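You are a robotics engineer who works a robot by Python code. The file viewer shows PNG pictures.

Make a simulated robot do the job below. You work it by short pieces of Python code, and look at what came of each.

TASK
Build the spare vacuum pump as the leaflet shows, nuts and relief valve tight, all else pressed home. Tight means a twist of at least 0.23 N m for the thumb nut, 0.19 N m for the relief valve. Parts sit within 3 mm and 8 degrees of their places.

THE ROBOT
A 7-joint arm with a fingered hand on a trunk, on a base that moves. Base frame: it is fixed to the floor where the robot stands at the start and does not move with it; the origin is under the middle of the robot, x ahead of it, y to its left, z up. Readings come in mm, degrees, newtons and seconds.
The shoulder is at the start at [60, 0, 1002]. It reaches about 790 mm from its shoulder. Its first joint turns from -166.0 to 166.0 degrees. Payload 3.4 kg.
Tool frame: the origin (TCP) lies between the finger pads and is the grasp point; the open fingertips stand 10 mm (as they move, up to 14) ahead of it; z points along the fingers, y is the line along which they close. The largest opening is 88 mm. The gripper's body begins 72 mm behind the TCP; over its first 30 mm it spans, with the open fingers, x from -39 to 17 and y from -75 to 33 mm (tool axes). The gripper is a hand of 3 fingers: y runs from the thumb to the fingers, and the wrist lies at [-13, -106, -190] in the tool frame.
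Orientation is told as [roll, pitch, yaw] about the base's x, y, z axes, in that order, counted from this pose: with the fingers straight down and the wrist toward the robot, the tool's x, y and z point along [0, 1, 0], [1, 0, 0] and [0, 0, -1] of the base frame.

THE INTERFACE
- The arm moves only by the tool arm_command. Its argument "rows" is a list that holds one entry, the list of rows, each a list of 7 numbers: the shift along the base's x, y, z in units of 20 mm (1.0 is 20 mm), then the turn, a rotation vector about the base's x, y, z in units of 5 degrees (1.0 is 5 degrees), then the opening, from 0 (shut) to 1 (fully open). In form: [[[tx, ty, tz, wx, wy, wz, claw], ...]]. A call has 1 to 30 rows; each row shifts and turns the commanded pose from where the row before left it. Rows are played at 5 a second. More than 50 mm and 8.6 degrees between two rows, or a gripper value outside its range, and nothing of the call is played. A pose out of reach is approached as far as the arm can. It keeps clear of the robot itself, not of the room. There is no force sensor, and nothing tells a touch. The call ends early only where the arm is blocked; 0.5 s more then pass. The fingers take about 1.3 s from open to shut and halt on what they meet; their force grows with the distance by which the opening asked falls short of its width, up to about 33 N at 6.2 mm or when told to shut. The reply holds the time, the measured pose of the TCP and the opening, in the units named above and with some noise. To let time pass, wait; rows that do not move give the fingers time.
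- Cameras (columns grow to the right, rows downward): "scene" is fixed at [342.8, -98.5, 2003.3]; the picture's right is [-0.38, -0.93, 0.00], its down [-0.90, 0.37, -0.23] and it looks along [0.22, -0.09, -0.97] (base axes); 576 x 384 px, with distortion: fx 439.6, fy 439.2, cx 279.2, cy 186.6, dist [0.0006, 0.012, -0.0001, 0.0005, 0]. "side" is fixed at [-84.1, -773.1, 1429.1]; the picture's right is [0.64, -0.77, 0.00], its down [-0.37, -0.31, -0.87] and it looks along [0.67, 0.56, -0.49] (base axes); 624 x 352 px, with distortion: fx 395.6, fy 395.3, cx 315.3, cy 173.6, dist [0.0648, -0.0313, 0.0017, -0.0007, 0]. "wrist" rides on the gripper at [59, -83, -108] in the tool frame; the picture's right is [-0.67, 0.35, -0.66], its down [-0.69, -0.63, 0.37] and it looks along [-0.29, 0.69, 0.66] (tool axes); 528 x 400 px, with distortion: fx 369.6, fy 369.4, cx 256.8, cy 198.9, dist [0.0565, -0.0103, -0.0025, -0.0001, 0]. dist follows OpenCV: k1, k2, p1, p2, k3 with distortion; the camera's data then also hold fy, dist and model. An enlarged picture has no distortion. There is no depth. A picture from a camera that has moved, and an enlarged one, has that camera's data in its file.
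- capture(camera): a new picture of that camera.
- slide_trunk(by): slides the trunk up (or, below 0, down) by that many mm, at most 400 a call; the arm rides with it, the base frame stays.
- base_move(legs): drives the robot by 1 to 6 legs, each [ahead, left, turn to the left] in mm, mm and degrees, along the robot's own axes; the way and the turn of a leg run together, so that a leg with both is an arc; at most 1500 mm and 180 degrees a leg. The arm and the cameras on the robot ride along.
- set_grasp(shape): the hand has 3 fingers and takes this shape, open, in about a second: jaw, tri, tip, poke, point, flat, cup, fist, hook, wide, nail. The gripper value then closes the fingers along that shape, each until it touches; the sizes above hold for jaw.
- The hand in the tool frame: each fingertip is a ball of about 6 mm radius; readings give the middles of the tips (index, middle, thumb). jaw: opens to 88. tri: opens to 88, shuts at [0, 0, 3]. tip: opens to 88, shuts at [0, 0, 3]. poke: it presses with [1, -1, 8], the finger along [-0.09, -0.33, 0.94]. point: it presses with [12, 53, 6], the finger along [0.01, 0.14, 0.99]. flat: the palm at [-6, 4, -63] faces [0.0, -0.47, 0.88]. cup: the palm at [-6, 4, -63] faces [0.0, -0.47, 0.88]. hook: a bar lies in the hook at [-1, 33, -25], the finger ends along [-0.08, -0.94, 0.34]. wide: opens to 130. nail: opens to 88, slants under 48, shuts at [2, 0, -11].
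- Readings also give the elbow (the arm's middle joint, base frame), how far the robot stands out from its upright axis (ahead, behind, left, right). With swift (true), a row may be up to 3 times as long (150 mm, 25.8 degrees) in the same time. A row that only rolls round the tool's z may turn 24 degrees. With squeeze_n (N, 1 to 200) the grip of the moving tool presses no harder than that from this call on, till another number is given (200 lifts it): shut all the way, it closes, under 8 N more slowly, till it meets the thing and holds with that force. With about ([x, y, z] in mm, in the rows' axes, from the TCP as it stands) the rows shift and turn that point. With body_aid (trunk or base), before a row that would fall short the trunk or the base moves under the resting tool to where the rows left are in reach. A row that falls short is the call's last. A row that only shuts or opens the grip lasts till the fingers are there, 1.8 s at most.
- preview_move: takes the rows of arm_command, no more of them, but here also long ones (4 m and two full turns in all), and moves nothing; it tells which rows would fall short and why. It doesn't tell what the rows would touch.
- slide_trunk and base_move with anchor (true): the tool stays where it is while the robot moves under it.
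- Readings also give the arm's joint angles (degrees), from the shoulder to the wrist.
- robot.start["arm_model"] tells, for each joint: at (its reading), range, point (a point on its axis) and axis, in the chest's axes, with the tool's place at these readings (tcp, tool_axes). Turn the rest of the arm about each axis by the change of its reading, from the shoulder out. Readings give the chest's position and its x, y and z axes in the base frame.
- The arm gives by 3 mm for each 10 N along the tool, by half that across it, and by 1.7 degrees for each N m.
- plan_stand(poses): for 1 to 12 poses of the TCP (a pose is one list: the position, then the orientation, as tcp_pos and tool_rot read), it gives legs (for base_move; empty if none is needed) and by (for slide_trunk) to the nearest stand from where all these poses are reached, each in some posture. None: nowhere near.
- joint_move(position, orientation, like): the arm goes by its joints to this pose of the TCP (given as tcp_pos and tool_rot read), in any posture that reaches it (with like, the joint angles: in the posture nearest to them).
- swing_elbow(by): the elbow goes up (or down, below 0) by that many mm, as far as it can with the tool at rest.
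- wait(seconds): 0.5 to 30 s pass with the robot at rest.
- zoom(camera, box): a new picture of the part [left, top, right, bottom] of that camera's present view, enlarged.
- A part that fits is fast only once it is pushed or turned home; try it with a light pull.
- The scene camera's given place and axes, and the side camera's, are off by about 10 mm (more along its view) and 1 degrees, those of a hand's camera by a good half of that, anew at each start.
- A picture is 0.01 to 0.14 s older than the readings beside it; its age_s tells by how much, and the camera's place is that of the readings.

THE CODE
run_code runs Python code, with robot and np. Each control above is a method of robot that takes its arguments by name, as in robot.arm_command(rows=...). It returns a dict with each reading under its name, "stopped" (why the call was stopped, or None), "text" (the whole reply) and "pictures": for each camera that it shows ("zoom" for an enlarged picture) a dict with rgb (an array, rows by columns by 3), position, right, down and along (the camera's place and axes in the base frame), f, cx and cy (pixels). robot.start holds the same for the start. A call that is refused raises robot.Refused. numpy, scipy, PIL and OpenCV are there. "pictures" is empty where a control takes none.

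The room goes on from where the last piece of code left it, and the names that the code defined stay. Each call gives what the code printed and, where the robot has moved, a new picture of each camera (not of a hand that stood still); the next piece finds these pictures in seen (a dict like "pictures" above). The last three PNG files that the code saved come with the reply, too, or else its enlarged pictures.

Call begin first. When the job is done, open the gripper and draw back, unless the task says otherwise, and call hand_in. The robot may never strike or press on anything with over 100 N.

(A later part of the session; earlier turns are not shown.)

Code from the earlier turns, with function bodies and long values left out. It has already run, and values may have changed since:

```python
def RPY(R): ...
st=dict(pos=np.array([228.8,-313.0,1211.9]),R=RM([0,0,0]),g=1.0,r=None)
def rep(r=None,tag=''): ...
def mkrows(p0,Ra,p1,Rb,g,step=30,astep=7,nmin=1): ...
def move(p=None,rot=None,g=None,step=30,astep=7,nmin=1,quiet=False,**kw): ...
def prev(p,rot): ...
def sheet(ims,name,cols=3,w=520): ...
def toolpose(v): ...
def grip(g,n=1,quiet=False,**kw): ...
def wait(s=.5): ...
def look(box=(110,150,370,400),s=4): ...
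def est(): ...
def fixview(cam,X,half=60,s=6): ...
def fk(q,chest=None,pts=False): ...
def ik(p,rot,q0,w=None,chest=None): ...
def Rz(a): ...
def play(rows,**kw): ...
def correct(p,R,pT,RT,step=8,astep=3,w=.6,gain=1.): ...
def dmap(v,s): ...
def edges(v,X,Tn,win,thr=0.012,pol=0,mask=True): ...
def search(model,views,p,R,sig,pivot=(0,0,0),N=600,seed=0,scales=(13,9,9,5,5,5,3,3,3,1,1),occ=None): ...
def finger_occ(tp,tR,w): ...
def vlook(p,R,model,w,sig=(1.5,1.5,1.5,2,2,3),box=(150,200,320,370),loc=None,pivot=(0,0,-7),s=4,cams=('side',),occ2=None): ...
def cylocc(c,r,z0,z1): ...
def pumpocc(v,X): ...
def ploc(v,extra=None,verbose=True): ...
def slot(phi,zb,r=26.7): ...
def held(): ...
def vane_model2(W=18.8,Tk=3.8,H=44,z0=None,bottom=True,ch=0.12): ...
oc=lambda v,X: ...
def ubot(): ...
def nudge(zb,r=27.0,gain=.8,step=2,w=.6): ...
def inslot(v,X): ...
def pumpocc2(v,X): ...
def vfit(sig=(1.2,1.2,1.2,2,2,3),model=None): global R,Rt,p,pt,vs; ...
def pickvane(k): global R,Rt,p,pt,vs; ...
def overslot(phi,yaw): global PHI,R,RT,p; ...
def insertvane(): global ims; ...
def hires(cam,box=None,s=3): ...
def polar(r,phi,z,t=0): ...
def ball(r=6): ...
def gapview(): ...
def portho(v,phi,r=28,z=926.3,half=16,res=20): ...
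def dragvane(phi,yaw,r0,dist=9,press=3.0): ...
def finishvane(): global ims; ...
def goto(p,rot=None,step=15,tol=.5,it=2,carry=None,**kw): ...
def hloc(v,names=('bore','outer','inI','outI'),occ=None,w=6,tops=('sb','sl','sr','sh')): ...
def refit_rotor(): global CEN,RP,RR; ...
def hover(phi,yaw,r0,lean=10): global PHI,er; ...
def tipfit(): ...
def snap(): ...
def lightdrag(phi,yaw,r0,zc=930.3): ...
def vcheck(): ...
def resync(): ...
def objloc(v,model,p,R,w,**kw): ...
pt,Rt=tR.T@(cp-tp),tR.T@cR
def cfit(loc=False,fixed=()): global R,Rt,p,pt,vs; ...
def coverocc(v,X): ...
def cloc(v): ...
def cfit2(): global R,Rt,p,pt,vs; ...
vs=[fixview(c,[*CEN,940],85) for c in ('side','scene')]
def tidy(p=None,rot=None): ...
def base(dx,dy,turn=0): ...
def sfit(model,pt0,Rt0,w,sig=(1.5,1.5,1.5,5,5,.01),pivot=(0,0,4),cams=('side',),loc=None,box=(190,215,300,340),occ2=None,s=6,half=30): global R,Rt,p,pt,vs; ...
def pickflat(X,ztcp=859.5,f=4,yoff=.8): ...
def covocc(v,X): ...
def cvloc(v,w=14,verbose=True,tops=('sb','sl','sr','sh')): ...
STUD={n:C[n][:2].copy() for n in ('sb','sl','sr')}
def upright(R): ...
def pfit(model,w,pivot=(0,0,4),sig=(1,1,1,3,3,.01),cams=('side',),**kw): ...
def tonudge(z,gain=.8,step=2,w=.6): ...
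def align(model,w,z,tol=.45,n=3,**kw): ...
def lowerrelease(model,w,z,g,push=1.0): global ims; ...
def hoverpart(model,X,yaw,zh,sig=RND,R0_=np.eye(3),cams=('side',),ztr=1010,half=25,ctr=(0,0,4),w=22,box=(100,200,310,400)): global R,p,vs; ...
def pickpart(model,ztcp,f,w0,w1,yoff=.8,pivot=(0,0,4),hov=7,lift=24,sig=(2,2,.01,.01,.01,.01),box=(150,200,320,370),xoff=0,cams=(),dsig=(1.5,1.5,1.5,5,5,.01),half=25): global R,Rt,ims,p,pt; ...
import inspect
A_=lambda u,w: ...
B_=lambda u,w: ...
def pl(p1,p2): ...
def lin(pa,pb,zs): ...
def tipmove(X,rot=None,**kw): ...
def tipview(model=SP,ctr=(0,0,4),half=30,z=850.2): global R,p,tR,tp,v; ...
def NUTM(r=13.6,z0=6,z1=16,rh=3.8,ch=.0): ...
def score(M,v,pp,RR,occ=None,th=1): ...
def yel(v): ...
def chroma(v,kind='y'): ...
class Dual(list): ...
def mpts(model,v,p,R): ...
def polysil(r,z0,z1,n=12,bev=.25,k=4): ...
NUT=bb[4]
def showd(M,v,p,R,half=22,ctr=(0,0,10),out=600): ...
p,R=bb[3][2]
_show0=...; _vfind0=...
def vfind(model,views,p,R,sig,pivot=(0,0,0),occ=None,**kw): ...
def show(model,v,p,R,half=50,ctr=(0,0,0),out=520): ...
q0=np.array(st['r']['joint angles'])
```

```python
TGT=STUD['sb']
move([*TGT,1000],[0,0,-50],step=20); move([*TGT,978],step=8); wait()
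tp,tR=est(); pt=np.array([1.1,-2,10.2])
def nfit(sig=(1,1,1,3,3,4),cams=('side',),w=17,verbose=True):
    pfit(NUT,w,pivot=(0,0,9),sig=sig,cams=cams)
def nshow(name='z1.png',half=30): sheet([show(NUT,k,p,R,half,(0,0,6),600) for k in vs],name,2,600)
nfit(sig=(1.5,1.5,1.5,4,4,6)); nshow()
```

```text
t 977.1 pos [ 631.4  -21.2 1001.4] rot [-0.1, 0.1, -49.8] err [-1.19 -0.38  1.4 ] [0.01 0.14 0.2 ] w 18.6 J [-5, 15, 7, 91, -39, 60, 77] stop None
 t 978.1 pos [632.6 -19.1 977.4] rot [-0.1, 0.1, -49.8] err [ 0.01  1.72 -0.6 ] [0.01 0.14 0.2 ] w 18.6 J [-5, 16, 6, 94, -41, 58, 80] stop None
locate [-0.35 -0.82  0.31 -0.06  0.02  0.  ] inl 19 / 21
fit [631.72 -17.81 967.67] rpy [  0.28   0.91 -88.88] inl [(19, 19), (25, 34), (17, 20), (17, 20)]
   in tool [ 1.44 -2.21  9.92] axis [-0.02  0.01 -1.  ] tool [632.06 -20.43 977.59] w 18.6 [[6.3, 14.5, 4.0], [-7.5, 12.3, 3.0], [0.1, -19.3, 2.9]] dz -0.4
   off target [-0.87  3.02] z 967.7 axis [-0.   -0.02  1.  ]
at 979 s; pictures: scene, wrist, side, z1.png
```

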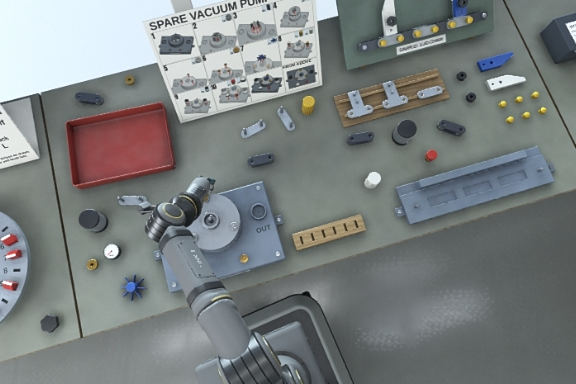

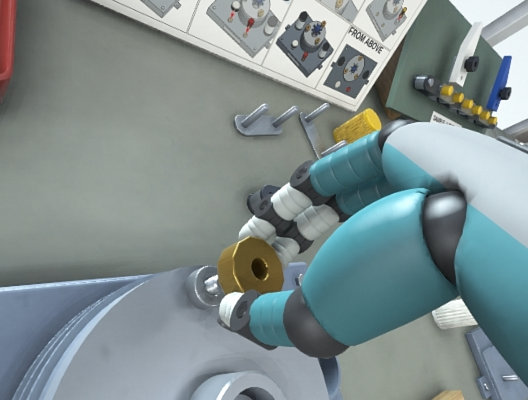

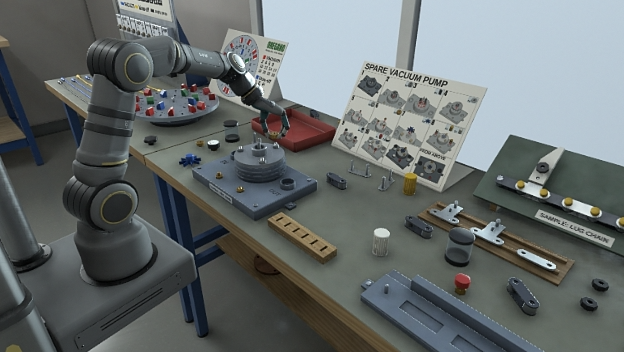

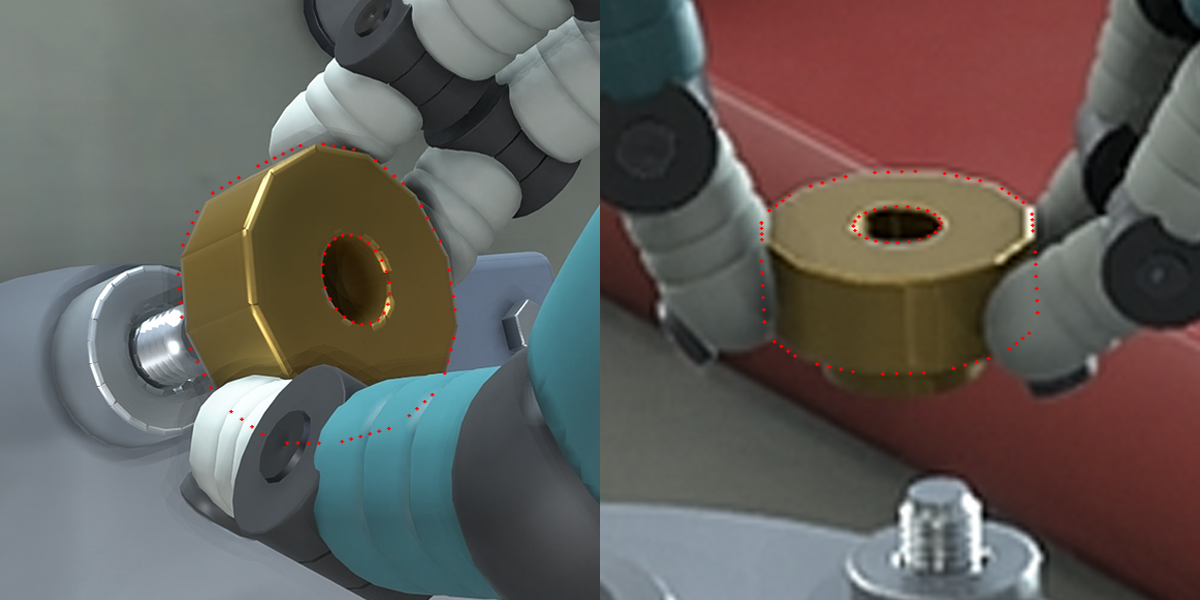

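```python
correct(p,R,[*TGT,958],upright(R),step=4,gain=.7); nfit()
for i in range(3):
    tonudge(956,.7); nfit()
    if np.linalg.norm(p[:2]-TGT)<.45: break
nshow()
```

```text
locate [-0.26 -0.47 -0.   -0.02  0.02 -0.  ] inl 18 / 20
fit [632.7  -21.32 958.14] rpy [  0.05   0.17 -88.98] inl [(18, 25), (27, 36), (14, 20), (15, 21)]
   in tool [ 1.02 -1.61 10.56] axis [-0.01  0.   -1.  ] tool [633.01 -23.14 968.71] w 18.6 [[6.3, 14.5, 4.0], [-7.5, 12.3, 3.0], [0.1, -19.3, 2.9]] dz 0.4
   off target [ 0.12 -0.5 ] z 958.1 axis [-0. -0.  1.]
locate [ 0.   -0.38  0.09 -0.02  0.    0.01] inl 19 / 20
fit [633.06 -20.81 956.4 ] rpy [ -0.08  -0.78 -91.51] inl [(29, 38), (26, 32), (10, 15), (14, 20)]
   in tool [ 1.66 -2.21 10.14] axis [ 0.   -0.01 -1.  ] tool [633.27 -23.5  966.56] w 18.7 [[6.3, 14.5, 4.0], [-7.8, 11.6, 2.8], [1.0, -19.7, 2.9]] dz 0.3
   off target [0.47 0.01] z 956.4 axis [0.   0.01 1.  ]
locate [ 0.19 -0.64  0.2  -0.04 -0.01  0.02] inl 17 / 19
fit [632.36 -21.68 955.93] rpy [ -0.03  -0.74 -89.39] inl [(25, 28), (27, 35), (9, 16), (11, 21)]
   in tool [ 1.15 -1.78 10.38] axis [ 0.   -0.01 -1.  ] tool [632.67 -23.71 966.32] w 18.4 [[6.3, 14.5, 4.0], [-8.8, 12.7, 2.0], [1.0, -19.1, 1.9]] dz 0.5
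   off target [-0.23 -0.86] z 955.9 axis [0.   0.01 1.  ]
locate [ 0.49 -0.5   0.2  -0.03 -0.03  0.03] inl 17 / 20
fit [632.09 -20.8  955.57] rpy [ -0.4   -0.39 -88.9 ] inl [(22, 26), (23, 33), (9, 15), (12, 19)]
   in tool [ 1.27 -2.11 10.07] axis [ 0.  0. -1.] tool [632.52 -23.17 965.66] w 18.4 [[6.3, 14.5, 4.0], [-8.8, 12.7, 2.0], [1.0, -19.1, 1.9]] dz -0.2
   off target [-0.5   0.02] z 955.6 axis [0.01 0.01 1.  ]
at 984 s; pictures: scene, wrist, side, z1.png
```

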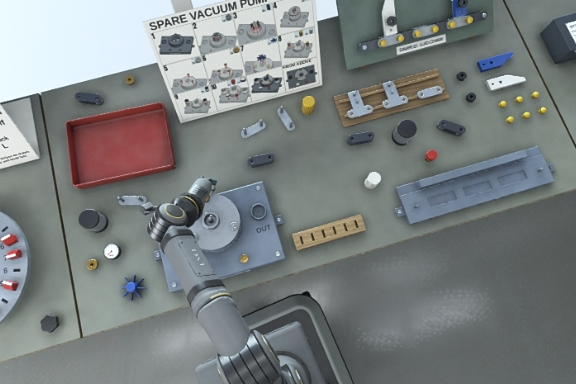

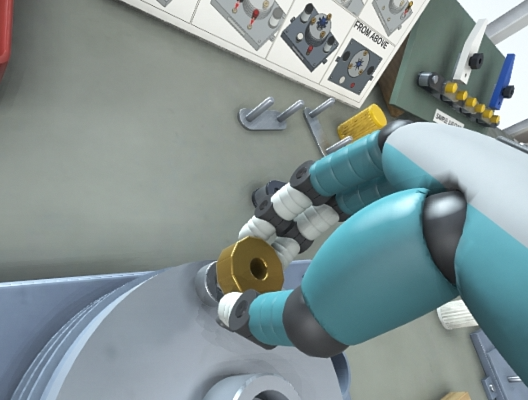

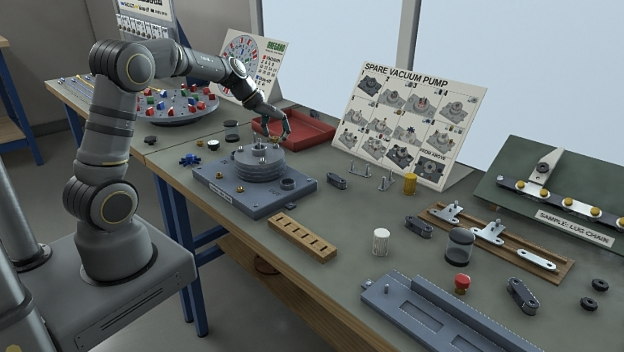

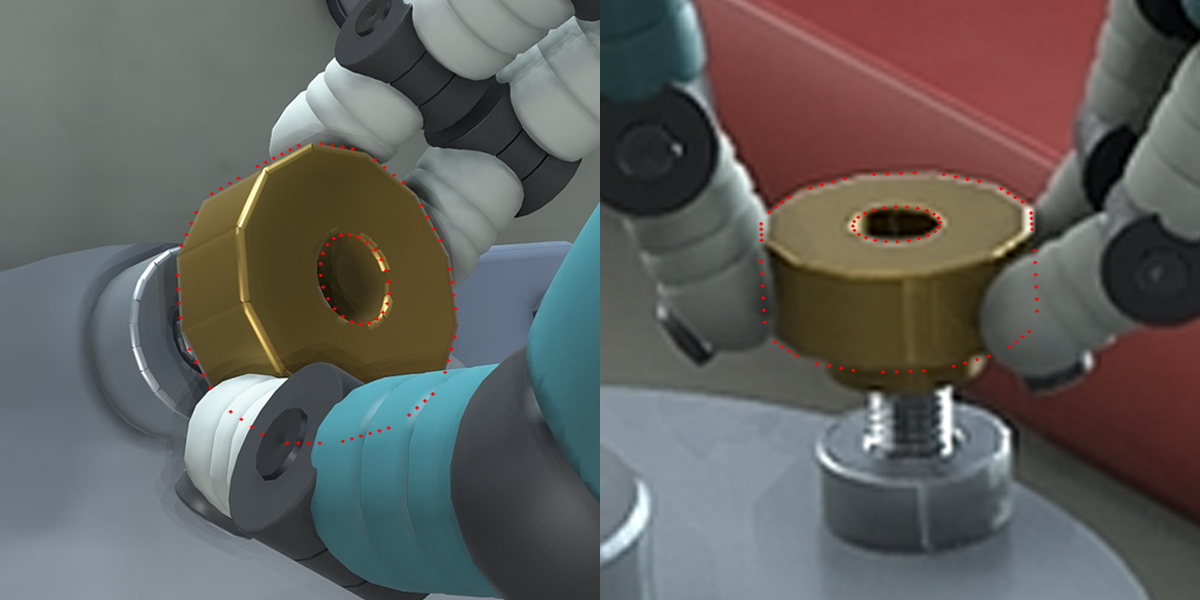

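```python
tonudge(953,.5,step=1.5); nfit()
tonudge(p[2]-2.5,.3,step=1.5); nfit()
nshow()
```

```text
locate [ 0.07 -0.21  0.06 -0.01 -0.    0.01] inl 20 / 21
fit [632.36 -21.49 952.99] rpy [ -1.    -0.96 -91.11] inl [(14, 24), (25, 32), (12, 18), (19, 22)]
   in tool [ 1.16 -2.29  9.93] axis [ 0.02  0.   -1.  ] tool [632.99 -23.93 962.94] w 18.5 [[6.3, 14.5, 4.0], [-8.8, 12.7, 2.0], [1.0, -19.1, 1.9]] dz -0.4
   off target [-0.23 -0.67] z 953.0 axis [0.02 0.02 1.  ]
locate [-0.08 -1.05  0.12 -0.04  0.01  0.02] inl 17 / 21
fit [632.44 -21.39 951.69] rpy [  0.52  -0.26 -89.39] inl [(19, 26), (27, 33), (14, 22), (16, 21)]
   in tool [ 1.24 -1.55  9.93] axis [-0.01 -0.01 -1.  ] tool [632.53 -23.31 961.63] w 19.0 [[6.3, 14.5, 4.0], [-8.8, 12.7, 2.0], [-1.5, -18.0, 2.3]] dz 0.8
   off target [-0.15 -0.57] z 951.7 axis [-0.01  0.    1.  ]
at 987 s; pictures: scene, wrist, side, z1.png
```

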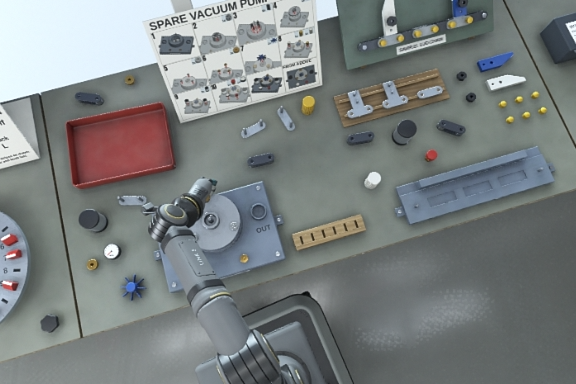

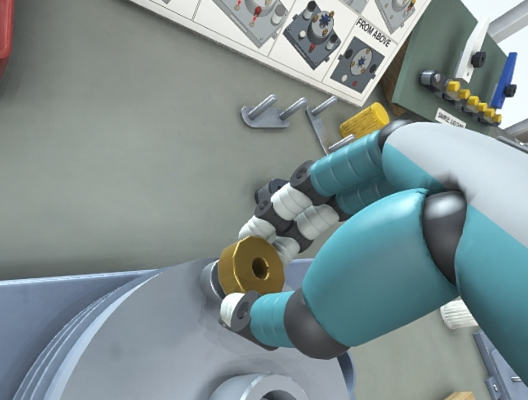

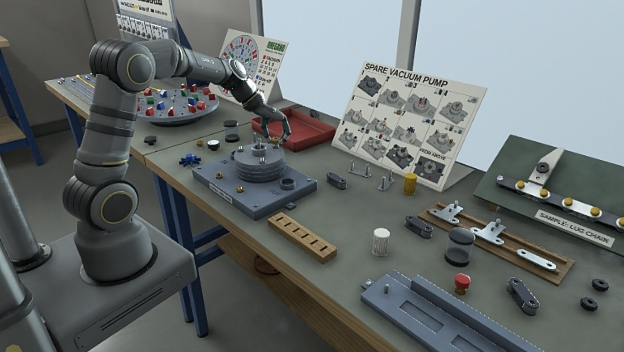

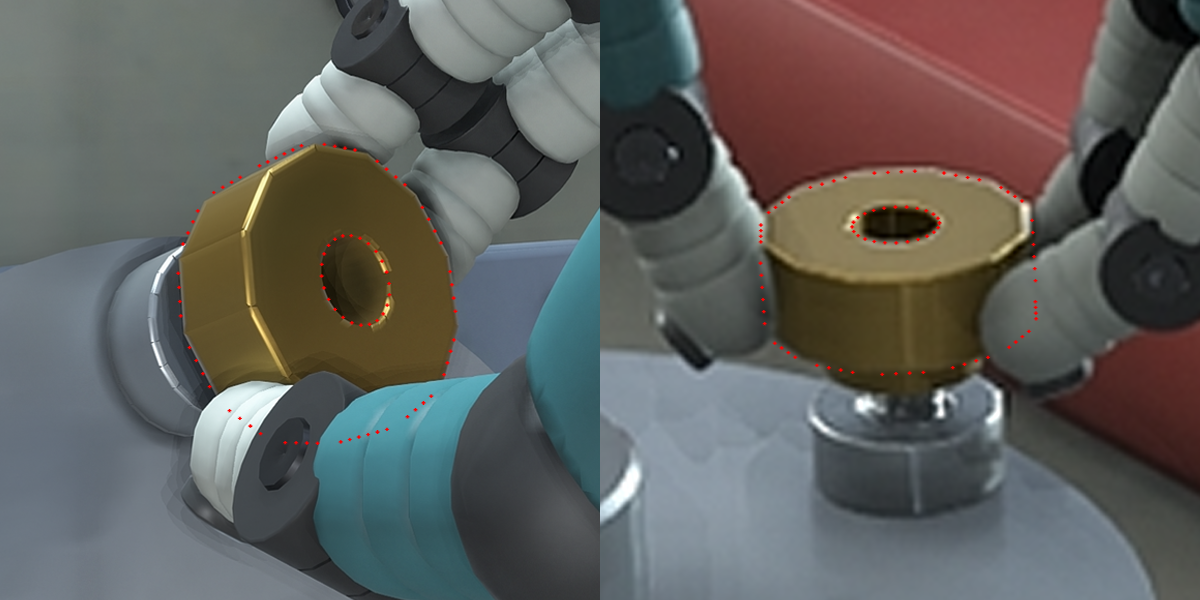

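```python
def turn(da,dz=0,A=None,astep=6,g=None,w=.5,**kw):
    A=(st['pos']+st['R']@pt) if A is None else np.array(A,float)
    n=int(np.ceil(abs(da)/astep)); rows=[]; P=st['pos'].copy(); g=st['g'] if g is None else g
    for i in range(1,n+1):
        Q=A+Rz(da*i/n)@(st['pos']-A); Q[2]=st['pos'][2]+dz*i/n
        rows.append([*map(float,(Q-P)/20),0.,0.,float(da/n/5),float(g)]); P=Q
    for k in range(0,n,30): r=play(rows[k:k+30],**kw)
    if w: wait(w)
    rep(); return r
def ang(R_): return np.degrees(np.arctan2(R_[1,0],R_[0,0]))
print('in-tool angle',ang(R)-RPY(st['R'])[2])
turn(-62,-.3); nfit(); print('in-tool angle',ang(R)-RPY(st['R'])[2]); nshow()
```

```text
in-tool angle -39.40997840392956
 t 989.9 pos [631.8 -21.4 960.9] rot [-0.4, -0.5, -111.7] err [-0.07  0.26  0.39] [-0.17 -0.1   0.3 ] w 18.6 J [-12, 44, -2, 54, -30, 103, 122] stop None
locate [-0.76 -0.46  0.18  0.01  0.05  0.01] inl 25 / 25
fit [632.32 -20.93 951.64] rpy [   0.23    0.4  -148.11] inl [(24, 29), (17, 23), (13, 19), (0, 0)]
   in tool [ 1.43 -1.73  9.93] axis [-0.02  0.01 -1.  ] tool [630.45 -21.96 961.6 ] w 18.6 [[7.7, 13.6, 4.6], [-6.7, 12.8, 3.0], [-0.2, -17.8, 2.4]] dz 1.1
   off target [-0.27 -0.11] z 951.6 axis [-0.01 -0.    1.  ]
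in-tool angle -36.123740358300154
at 990 s; pictures: scene, wrist, side, z1.png
```

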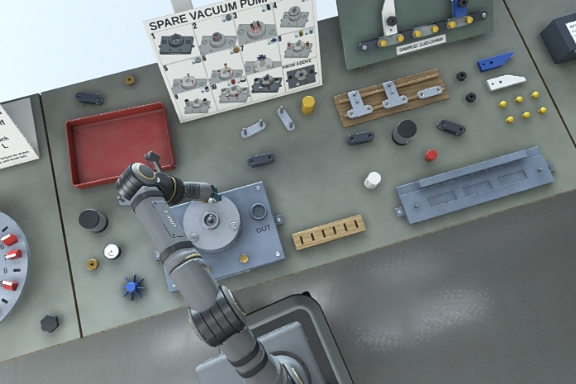

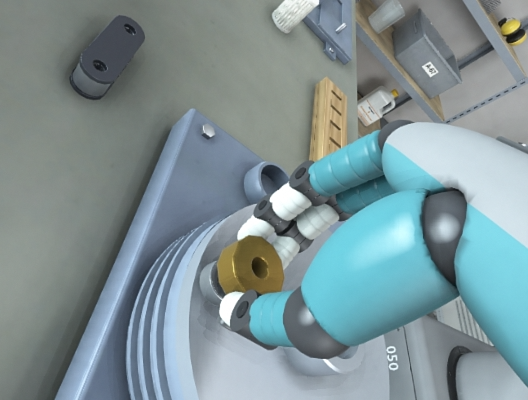

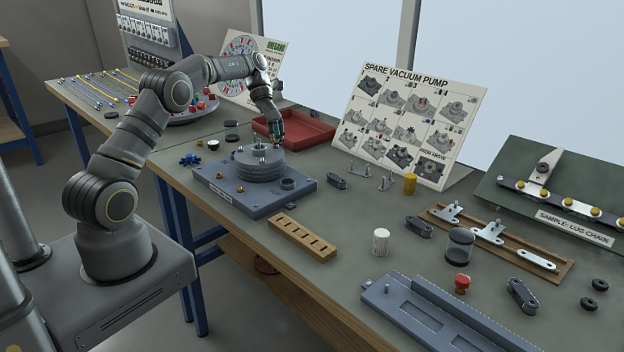

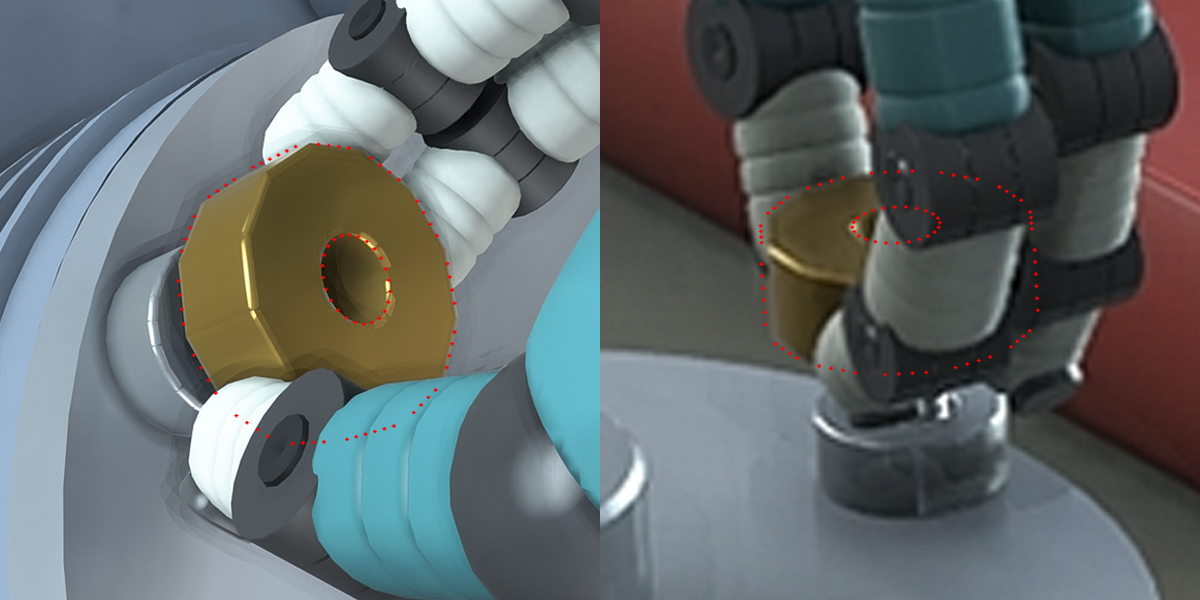

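```python
grip(.45); wait(.5)
move(st['pos']+[0,0,16],step=5,quiet=True); move([*TGT,st['pos'][2]],[0,0,-45],astep=8); wait()
def nutlook(z=None,w=25,cams=('side',),sig=(.7,.7,1.5,2,2,12),save='z1.png'):
    global p,R,vs
    v=look((60,170,330,400),4); cvloc(v,w); tp,tR=toolpose(v)
    vs=[v]+[fixview(c,[*TGT,p[2]+9],30) for c in cams]
    p,R=vfind(NUT,vs,[*TGT,p[2] if z is None else z],upright(R),sig,(0,0,9),finger_occ(tp,tR,w))
    print('   nut',p[:2]-TGT,'z',p[2].round(2),'ang',ang(R).round(1),'tool',tp)
    if save: nshow(save)
    return tp,tR
nutlook();
```

```text
grip 0.45 w 38.3 [[9.0, 26.2, 3.2], [-7.0, 24.0, 2.7], [-0.7, -26.4, 2.3]]
 t 995.6 pos [633.  -21.1 977.9] rot [0.1, -0.1, -44.7] err [ 0.41 -0.28  1.39] [ 0.   -0.14  0.3 ] w 38.6 J [-6, 15, 4, 96, -39, 53, 75] stop None
locate [-0.24 -0.1  -0.01 -0.01  0.02 -0.01] inl 16 / 18
fit [632.5  -21.17 951.35] rpy [   0.39    0.49 -148.31] inl [(20, 28), (37, 45), (18, 20), (20, 24)]
   nut [-0.09 -0.35] z 951.35 ang -148.3 tool [632.32 -20.74 977.46]
at 996 s; pictures: scene, wrist, side, z1.png
```

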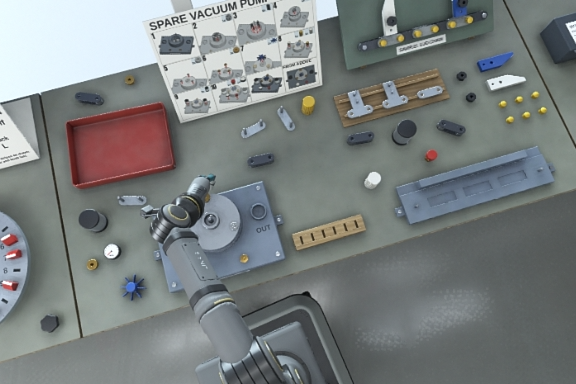

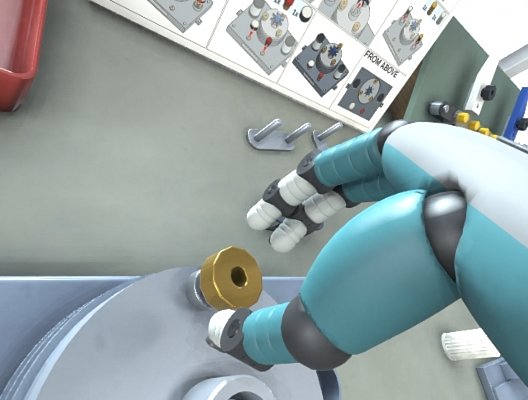

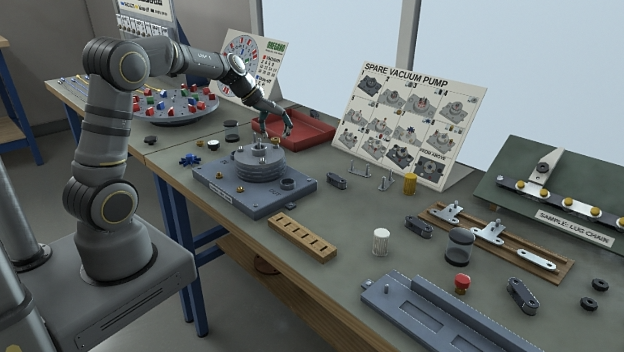

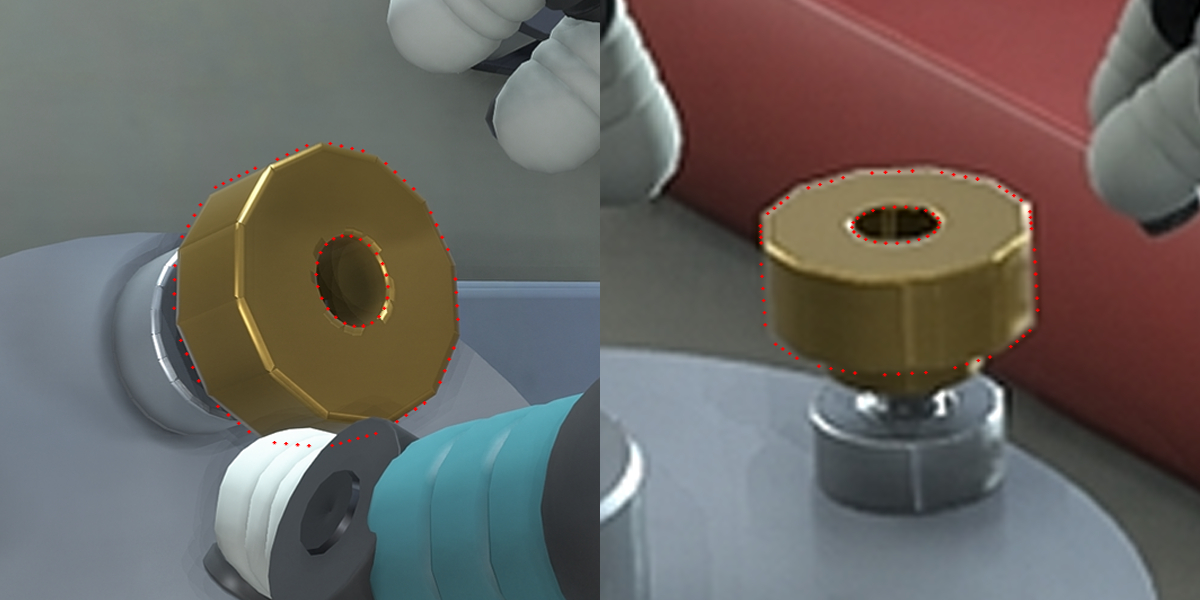

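```python
def regrip(y0,f,zoff=11.2,yo=1.0,w=25):
    global pt,Rt
    zn=p[2]
    move([*TGT,st['pos'][2]],[0,0,(y0+RPY(st['R'])[2])/2],astep=8.5,quiet=True); move(None,[0,0,y0],astep=8.5,quiet=True); wait(.5)
    for i,zz in enumerate((zn+zoff+12,zn+zoff)):
        v=look((60,170,330,400),4); cvloc(v,w,verbose=False); tp,tR=toolpose(v)
        e=np.r_[TGT+yo*tR[:2,1],zz]-tp
        if np.linalg.norm(e[:2])>4: raise RuntimeError('off %s'%e)
        move(st['pos']+e*[.85,.85,1],step=4,quiet=True); wait(.6)
    v=look((60,170,330,400),4); cvloc(v,w,verbose=False); tp,tR=toolpose(v); print('   at',tp-np.r_[TGT,zn])
    pt,Rt=tR.T@(np.r_[TGT,zn]-tp),tR.T@R
    grip(0,squeeze_n=f); wait(.6)
def intool():
    return (ang(R)-RPY(toolpose(vs[0])[1])[2])
def release(y=-45,g=.45,up=16):
    grip(g,quiet=True); wait(.5); move(st['pos']+[0,0,up],step=6,quiet=True)
    if y is not None: move([*TGT,st['pos'][2]],[0,0,y],astep=8.5,quiet=True)
    wait(.6)
regrip(105,12); A=st['pos']+st['R']@pt; nfit(cams=(),sig=(.5,.5,.5,1,1,6)); print('intool',intool()); i0=show(NUT,vs[0],p,R,30,(0,0,6),600)
turn(-105,-.6,A); nfit(cams=(),sig=(.5,.5,.5,1,1,6)); print('intool',intool())
turn(-105,-.6,A); nfit(cams=(),sig=(.5,.5,.5,1,1,6)); print('intool',intool()); i1=show(NUT,vs[0],p,R,30,(0,0,6),600)
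release(); nutlook(); sheet([i0,i1],'z2.png',2,600)
```

```text
at [-0.04  1.4  10.73]
grip 0 w 19.2 [[6.6, 15.1, 2.8], [-7.3, 13.3, 3.5], [-0.2, -18.4, 1.9]]
locate [-0.67  0.35 -0.1   0.02  0.04  0.03] inl 36 / 45
fit [632.96 -19.45 950.11] rpy [  -0.63    0.58 -146.51] inl [(23, 30), (14, 22)]
   in tool [-0.33  0.   11.94] axis [ 0.01 -0.02 -1.  ] tool [632.63 -19.47 962.05] w 19.0 [[6.6, 15.1, 2.8], [-7.1, 13.4, 2.9], [-0.2, -18.4, 1.9]] dz 0.2
   off target [0.37 1.37] z 950.1 axis [-0.   -0.01  1.  ]
intool -251.46823539043072
 t 1011.3 pos [633.1 -21.4 962. ] rot [0.2, -0.4, -0.2] err [-1.71 -0.16  0.71] [ 0.2 -0.4 -0.2] w 18.5 J [13, 10, 13, 105, -3, 28, 2] stop None
locate [ 0.85 -0.23  0.41  0.01 -0.05  0.02] inl 35 / 42
fit [634.72 -22.46 948.73] rpy [ -1.03   0.62 107.32] inl [(30, 36), (15, 18)]
   in tool [-0.79  0.54 13.16] axis [ 0.01 -0.01 -1.  ] tool [634.09 -21.71 961.89] w 18.5 [[6.2, 14.3, 3.1], [-8.2, 12.4, 2.6], [-1.0, -17.7, 3.0]] dz 0.6
   off target [ 2.13 -1.63] z 948.7 axis [-0.02  0.01  1.  ]
intool 107.57102584060704
 t 1016.0 pos [633.3 -21.1 962.8] rot [0.4, 0.0, -105.0] err [0.42 1.   2.11] [-0.1  -0.39  0.  ] w 18.1 J [-16, 41, -7, 60, -29, 96, 117] stop None
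locate [-0.32 -0.22  0.04  0.01  0.02  0.  ] inl 21 / 21
fit [631.51 -21.58 950.15] rpy [-0.18  0.42  1.53] inl [(30, 37), (11, 18)]
   in tool [-0.44 -0.17 12.37] axis [ 0.01 -0.   -1.  ] tool [631.81 -21.81 962.53] w 18.1 [[6.3, 14.7, 3.6], [-7.9, 14.3, 3.1], [0.5, -17.6, 4.0]] dz 1.8
   off target [-1.08 -0.75] z 950.2 axis [0.01 0.   1.  ]
intool 106.61722608956376
locate [ 0.37  0.13  0.06  0.   -0.03  0.01] inl 16 / 17
fit [632.05 -20.75 950.85] rpy [2.67 0.73 1.96] inl [(30, 37), (34, 51), (6, 11), (16, 23)]
   nut [-0.54  0.07] z 950.85 ang 1.9 tool [632.93 -21.35 977.46]
at 1022 s; pictures: scene, wrist, side, z1.png, z2.png
```

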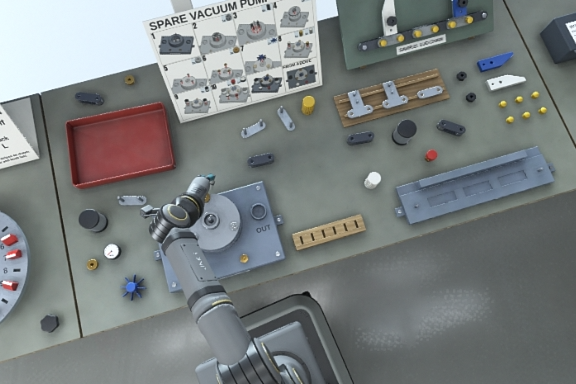

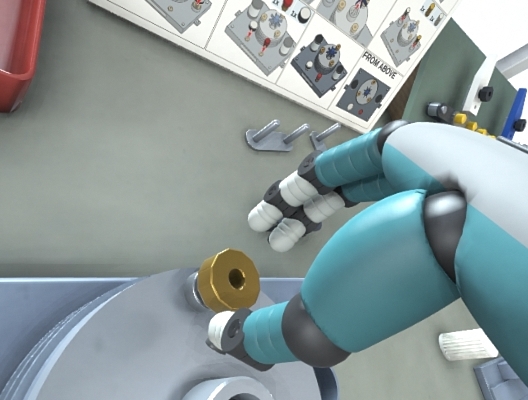

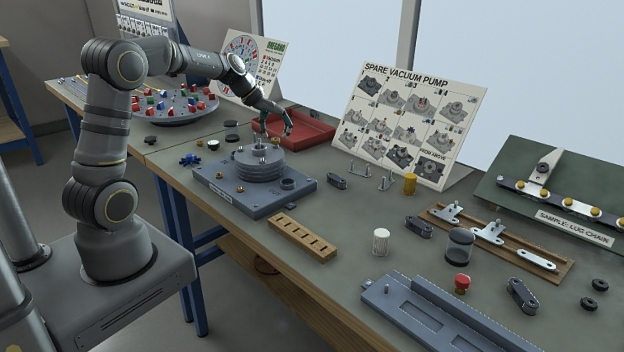

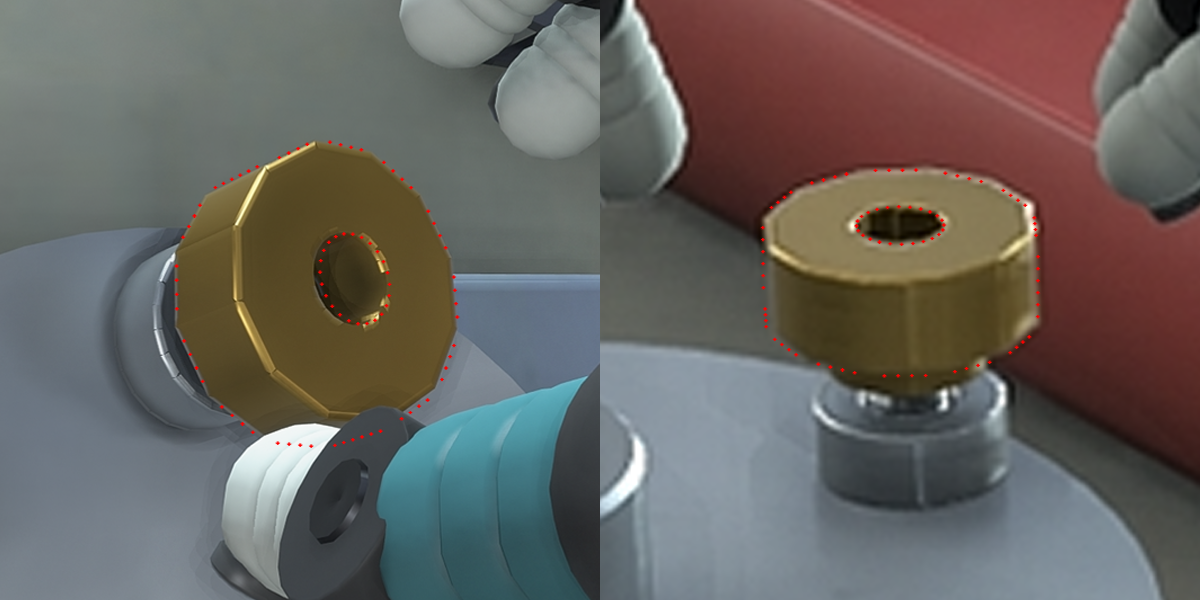

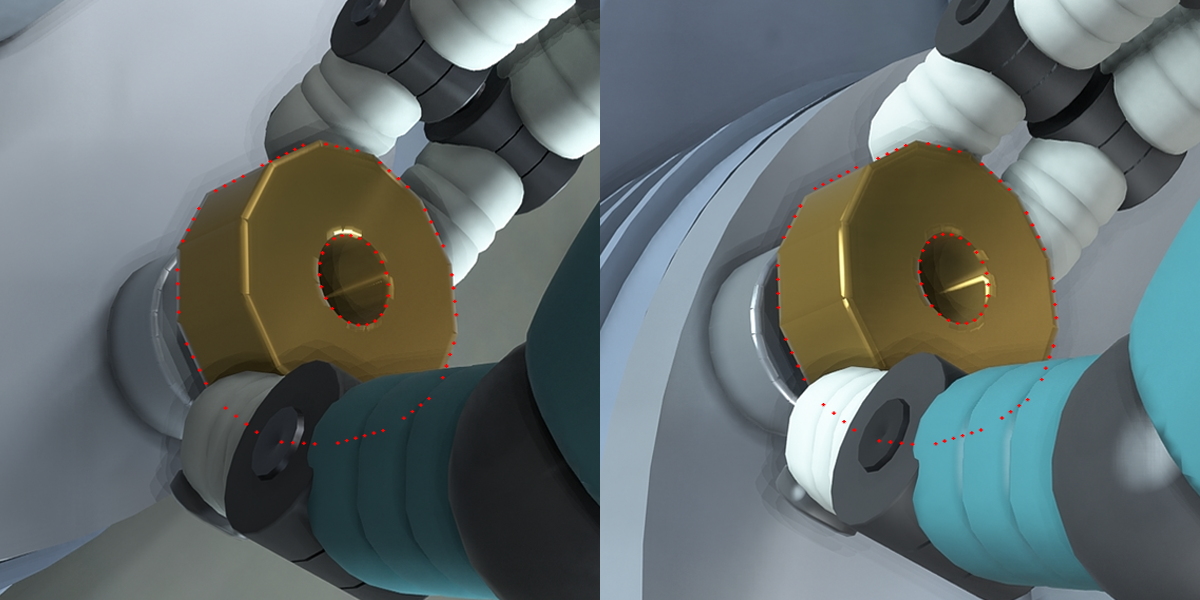

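```python
FIXS=(.25,.25,1.5,.3,.3,12)
def stroke(f=12,y0=105,y1=-105,pitch=1.25,ylook=-45):
    regrip(y0,f); A=st['pos']+st['R']@pt; a0=ang(R); z0=p[2]
    turn(y1-y0,pitch*(y1-y0)/360,A,astep=7)
    print('   tips',st['r']['fingertips'])
    release(ylook)
    globals()['R']=Rz(a0+y1-y0); nutlook(z=z0+pitch*(y1-y0)/360,sig=FIXS)
    print('   lag',((ang(R)-(a0+y1-y0))+180)%360-180,'dz',p[2]-z0)
nutlook(sig=FIXS)
for i in range(3): stroke()
```

```text
locate [ 0.37  0.13  0.06  0.   -0.03  0.01] inl 16 / 17
fit [632.48 -20.92 950.54] rpy [ 0.37 -0.53  3.65] inl [(17, 21), (27, 48), (15, 20), (14, 21)]
   nut [-0.1 -0.1] z 950.54 ang 3.6 tool [632.93 -21.34 977.46]
   at [-0.78  0.04 11.76]
grip 0 w 20.3 [[7.8, 14.8, 2.7], [-8.1, 15.3, 3.6], [-0.4, -17.5, 1.7]]
 t 1039.5 pos [634.5 -20.4 962. ] rot [0.2, 0.0, -105.0] err [0.68 0.52 2.2 ] [-0.05 -0.19  0.  ] w 18.8 J [-19, 41, -12, 60, -26, 96, 115] stop None
   tips [[6.9, 14.2, 3.7], [-8.2, 15.5, 3.3], [-0.4, -17.5, 1.7]]
locate [ 0.33 -0.46  0.19 -0.03 -0.02  0.02] inl 17 / 18
fit [632.44 -21.33 949.98] rpy [  0.14   0.34 159.63] inl [(24, 27), (29, 47), (14, 20), (20, 24)]
   nut [-0.15 -0.51] z 949.98 ang 159.6 tool [631.64 -20.41 979.53]
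   lag 6.003343063791249 dz -0.5598439906461863
   at [-0.31  1.31 11.6 ]
grip 0 w 19.2 [[6.6, 14.3, 3.0], [-6.8, 14.0, 2.8], [-0.5, -19.1, 3.4]]
 t 1063.3 pos [632.8 -21.9 961.3] rot [0.0, 0.0, -105.0] err [0.09 0.1  3.16] [-0.  0.  0.] w 19.0 J [-23, 42, -19, 60, -21, 94, 113] stop None
   tips [[6.6, 14.3, 3.0], [-7.4, 13.0, 2.7], [-0.4, -18.4, 2.5]]
locate [-0.11 -0.02 -0.04  0.    0.01 -0.  ] inl 16 / 17
fit [632.46 -21.1  949.28] rpy [  0.36  -0.18 -46.79] inl [(20, 24), (28, 47), (16, 21), (21, 24)]
   nut [-0.13 -0.28] z 949.28 ang -46.8 tool [632.14 -22.03 976.77]
   lag 3.5762088764834346 dz -0.7026356504590012
   at [ 0.72  1.2  11.1 ]
grip 0 w 18.4 [[7.9, 14.9, 4.2], [-6.5, 14.5, 2.3], [0.3, -18.0, 2.7]]
 t 1087.2 pos [630.3 -22.6 960.8] rot [0.2, -0.1, -104.9] err [-1.69 -1.13  3.63] [-0.15 -0.17  0.1 ] w 16.9 J [-26, 42, -25, 61, -18, 93, 112] stop None
   tips [[8.2, 14.3, 4.2], [-8.0, 13.0, 3.1], [-0.5, -17.8, 2.2]]
locate [ 0.02 -0.24  0.09 -0.02 -0.    0.01] inl 16 / 17
fit [632.42 -21.28 948.59] rpy [ -0.4    0.11 108.39] inl [(20, 24), (26, 48), (17, 21), (18, 24)]
   nut [-0.17 -0.46] z 948.59 ang 108.4 tool [631.93 -21.64 977.5 ]
   lag 5.177895810136647 dz -0.6849351070761713
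at 1093 s; pictures: scene, wrist, side, z1.png
```

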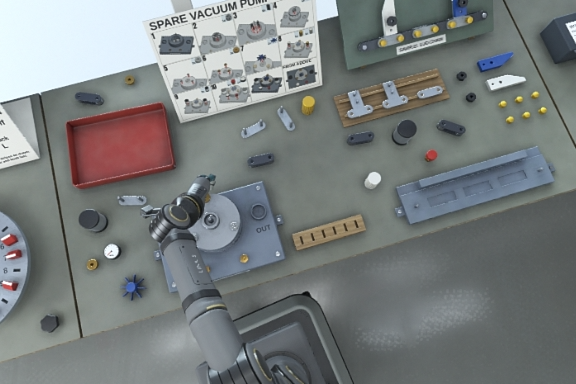

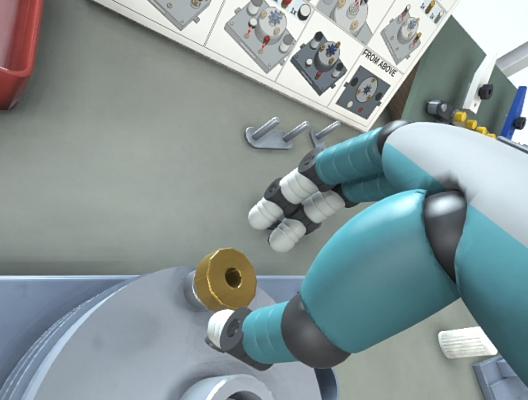

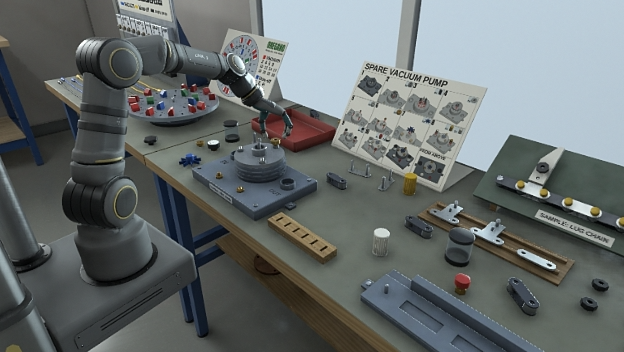

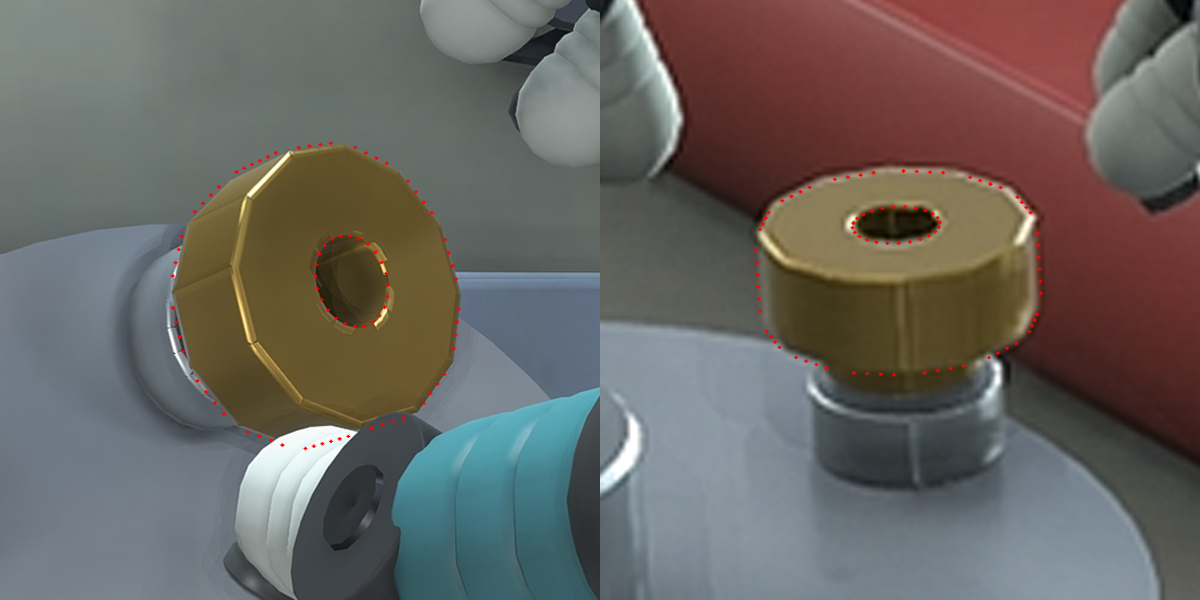

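```python
def stroke(f=12,y0=105,y1=-105,pitch=1.25,ylook=-45,dz=.8):
    regrip(y0,f); A=st['pos']+st['R']@pt; a0=ang(R); z0=p[2]
    turn(y1-y0,dz,A,astep=7)
    print('   tips',st['r']['fingertips'])
    release(ylook)
    globals()['R']=Rz(a0+y1-y0); nutlook(z=z0+pitch*(y1-y0)/360,sig=FIXS)
    print('   lag',((ang(R)-(a0+y1-y0))+180)%360-180,'dz',p[2]-z0)
def repose(j3=0):
    z=st['pos'][2]; P=st['pos'].copy(); rot=RPY(st['R'])
    move(P+[0,0,70],step=20,quiet=True)
    q=np.array(st['r']['joint angles']); q[2]=j3; q,e=ik(P+[0,0,70],rot,q,w=[0,0,.2,0,0,0,0])
    r=robot.joint_move(position=[float(a) for a in P+[0,0,70]],orientation=[float(a) for a in rot],like=[float(a) for a in q]); st['r']=r
    if r['stopped']: raise RuntimeError(r['text'])
    wait(); resync(); move([*P[:2],z+8],rot,step=15); wait(.5)
repose(10)
for i in range(2): stroke()
```

```text
t 1097.4 pos [634.9 -21.1 981.1] rot [0.1, 0.0, -44.5] err [ 2.31 -0.28 -0.07] [ 0.07 -0.07  0.5 ] w 39.1 J [-3, 15, 7, 95, -40, 54, 74] stop None
   at [-1.35  0.81 11.32]
grip 0 w 18.3 [[7.4, 14.4, 2.6], [-7.2, 14.3, 3.5], [1.0, -19.0, 3.7]]
 t 1117.1 pos [635.3 -23.3 959.7] rot [0.3, 0.0, -104.6] err [ 1.24 -1.96 -0.52] [-0.08 -0.29  0.4 ] w 18.6 J [-16, 41, -7, 60, -29, 95, 117] stop None
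   tips [[7.7, 13.4, 2.7], [-7.0, 14.4, 4.1], [-0.1, -17.4, 1.1]]
locate [ 0.15 -0.35  0.22 -0.03 -0.01  0.01] inl 16 / 17
fit [632.44 -20.75 947.9 ] rpy [  0.41   0.41 -89.31] inl [(16, 21), (24, 51), (17, 19), (19, 23)]
   nut [-0.15  0.08] z 947.9 ang -89.3 tool [633.25 -22.04 974.77]
   lag 12.302006938184547 dz -0.6896033588142245
   at [ 0.83  0.58 11.27]
grip 0 w 20.6 [[8.3, 15.8, 2.7], [-7.8, 15.1, 2.6], [0.9, -16.2, 1.5]]
 t 1141.4 pos [631.7 -20.6 958.1] rot [0.2, 0.1, -104.8] err [ 0.4  -0.03 -2.82] [ 0.05 -0.22  0.2 ] w 19.2 J [-20, 41, -14, 62, -24, 94, 115] stop None
   tips [[7.8, 15.1, 2.4], [-8.4, 14.3, 3.3], [-0.3, -16.5, 2.5]]
locate [ 0.15  0.1   0.02  0.   -0.01  0.  ] inl 16 / 17
fit [632.47 -21.16 947.11] rpy [-0.28 -0.28 63.45] inl [(19, 22), (32, 44), (14, 20), (18, 22)]
   nut [-0.12 -0.34] z 947.11 ang 63.5 tool [632.89 -21.63 975.23]
   lag 2.7607970741012196 dz -0.7938964905345074
at 1147 s; pictures: scene, wrist, side, z1.png
```

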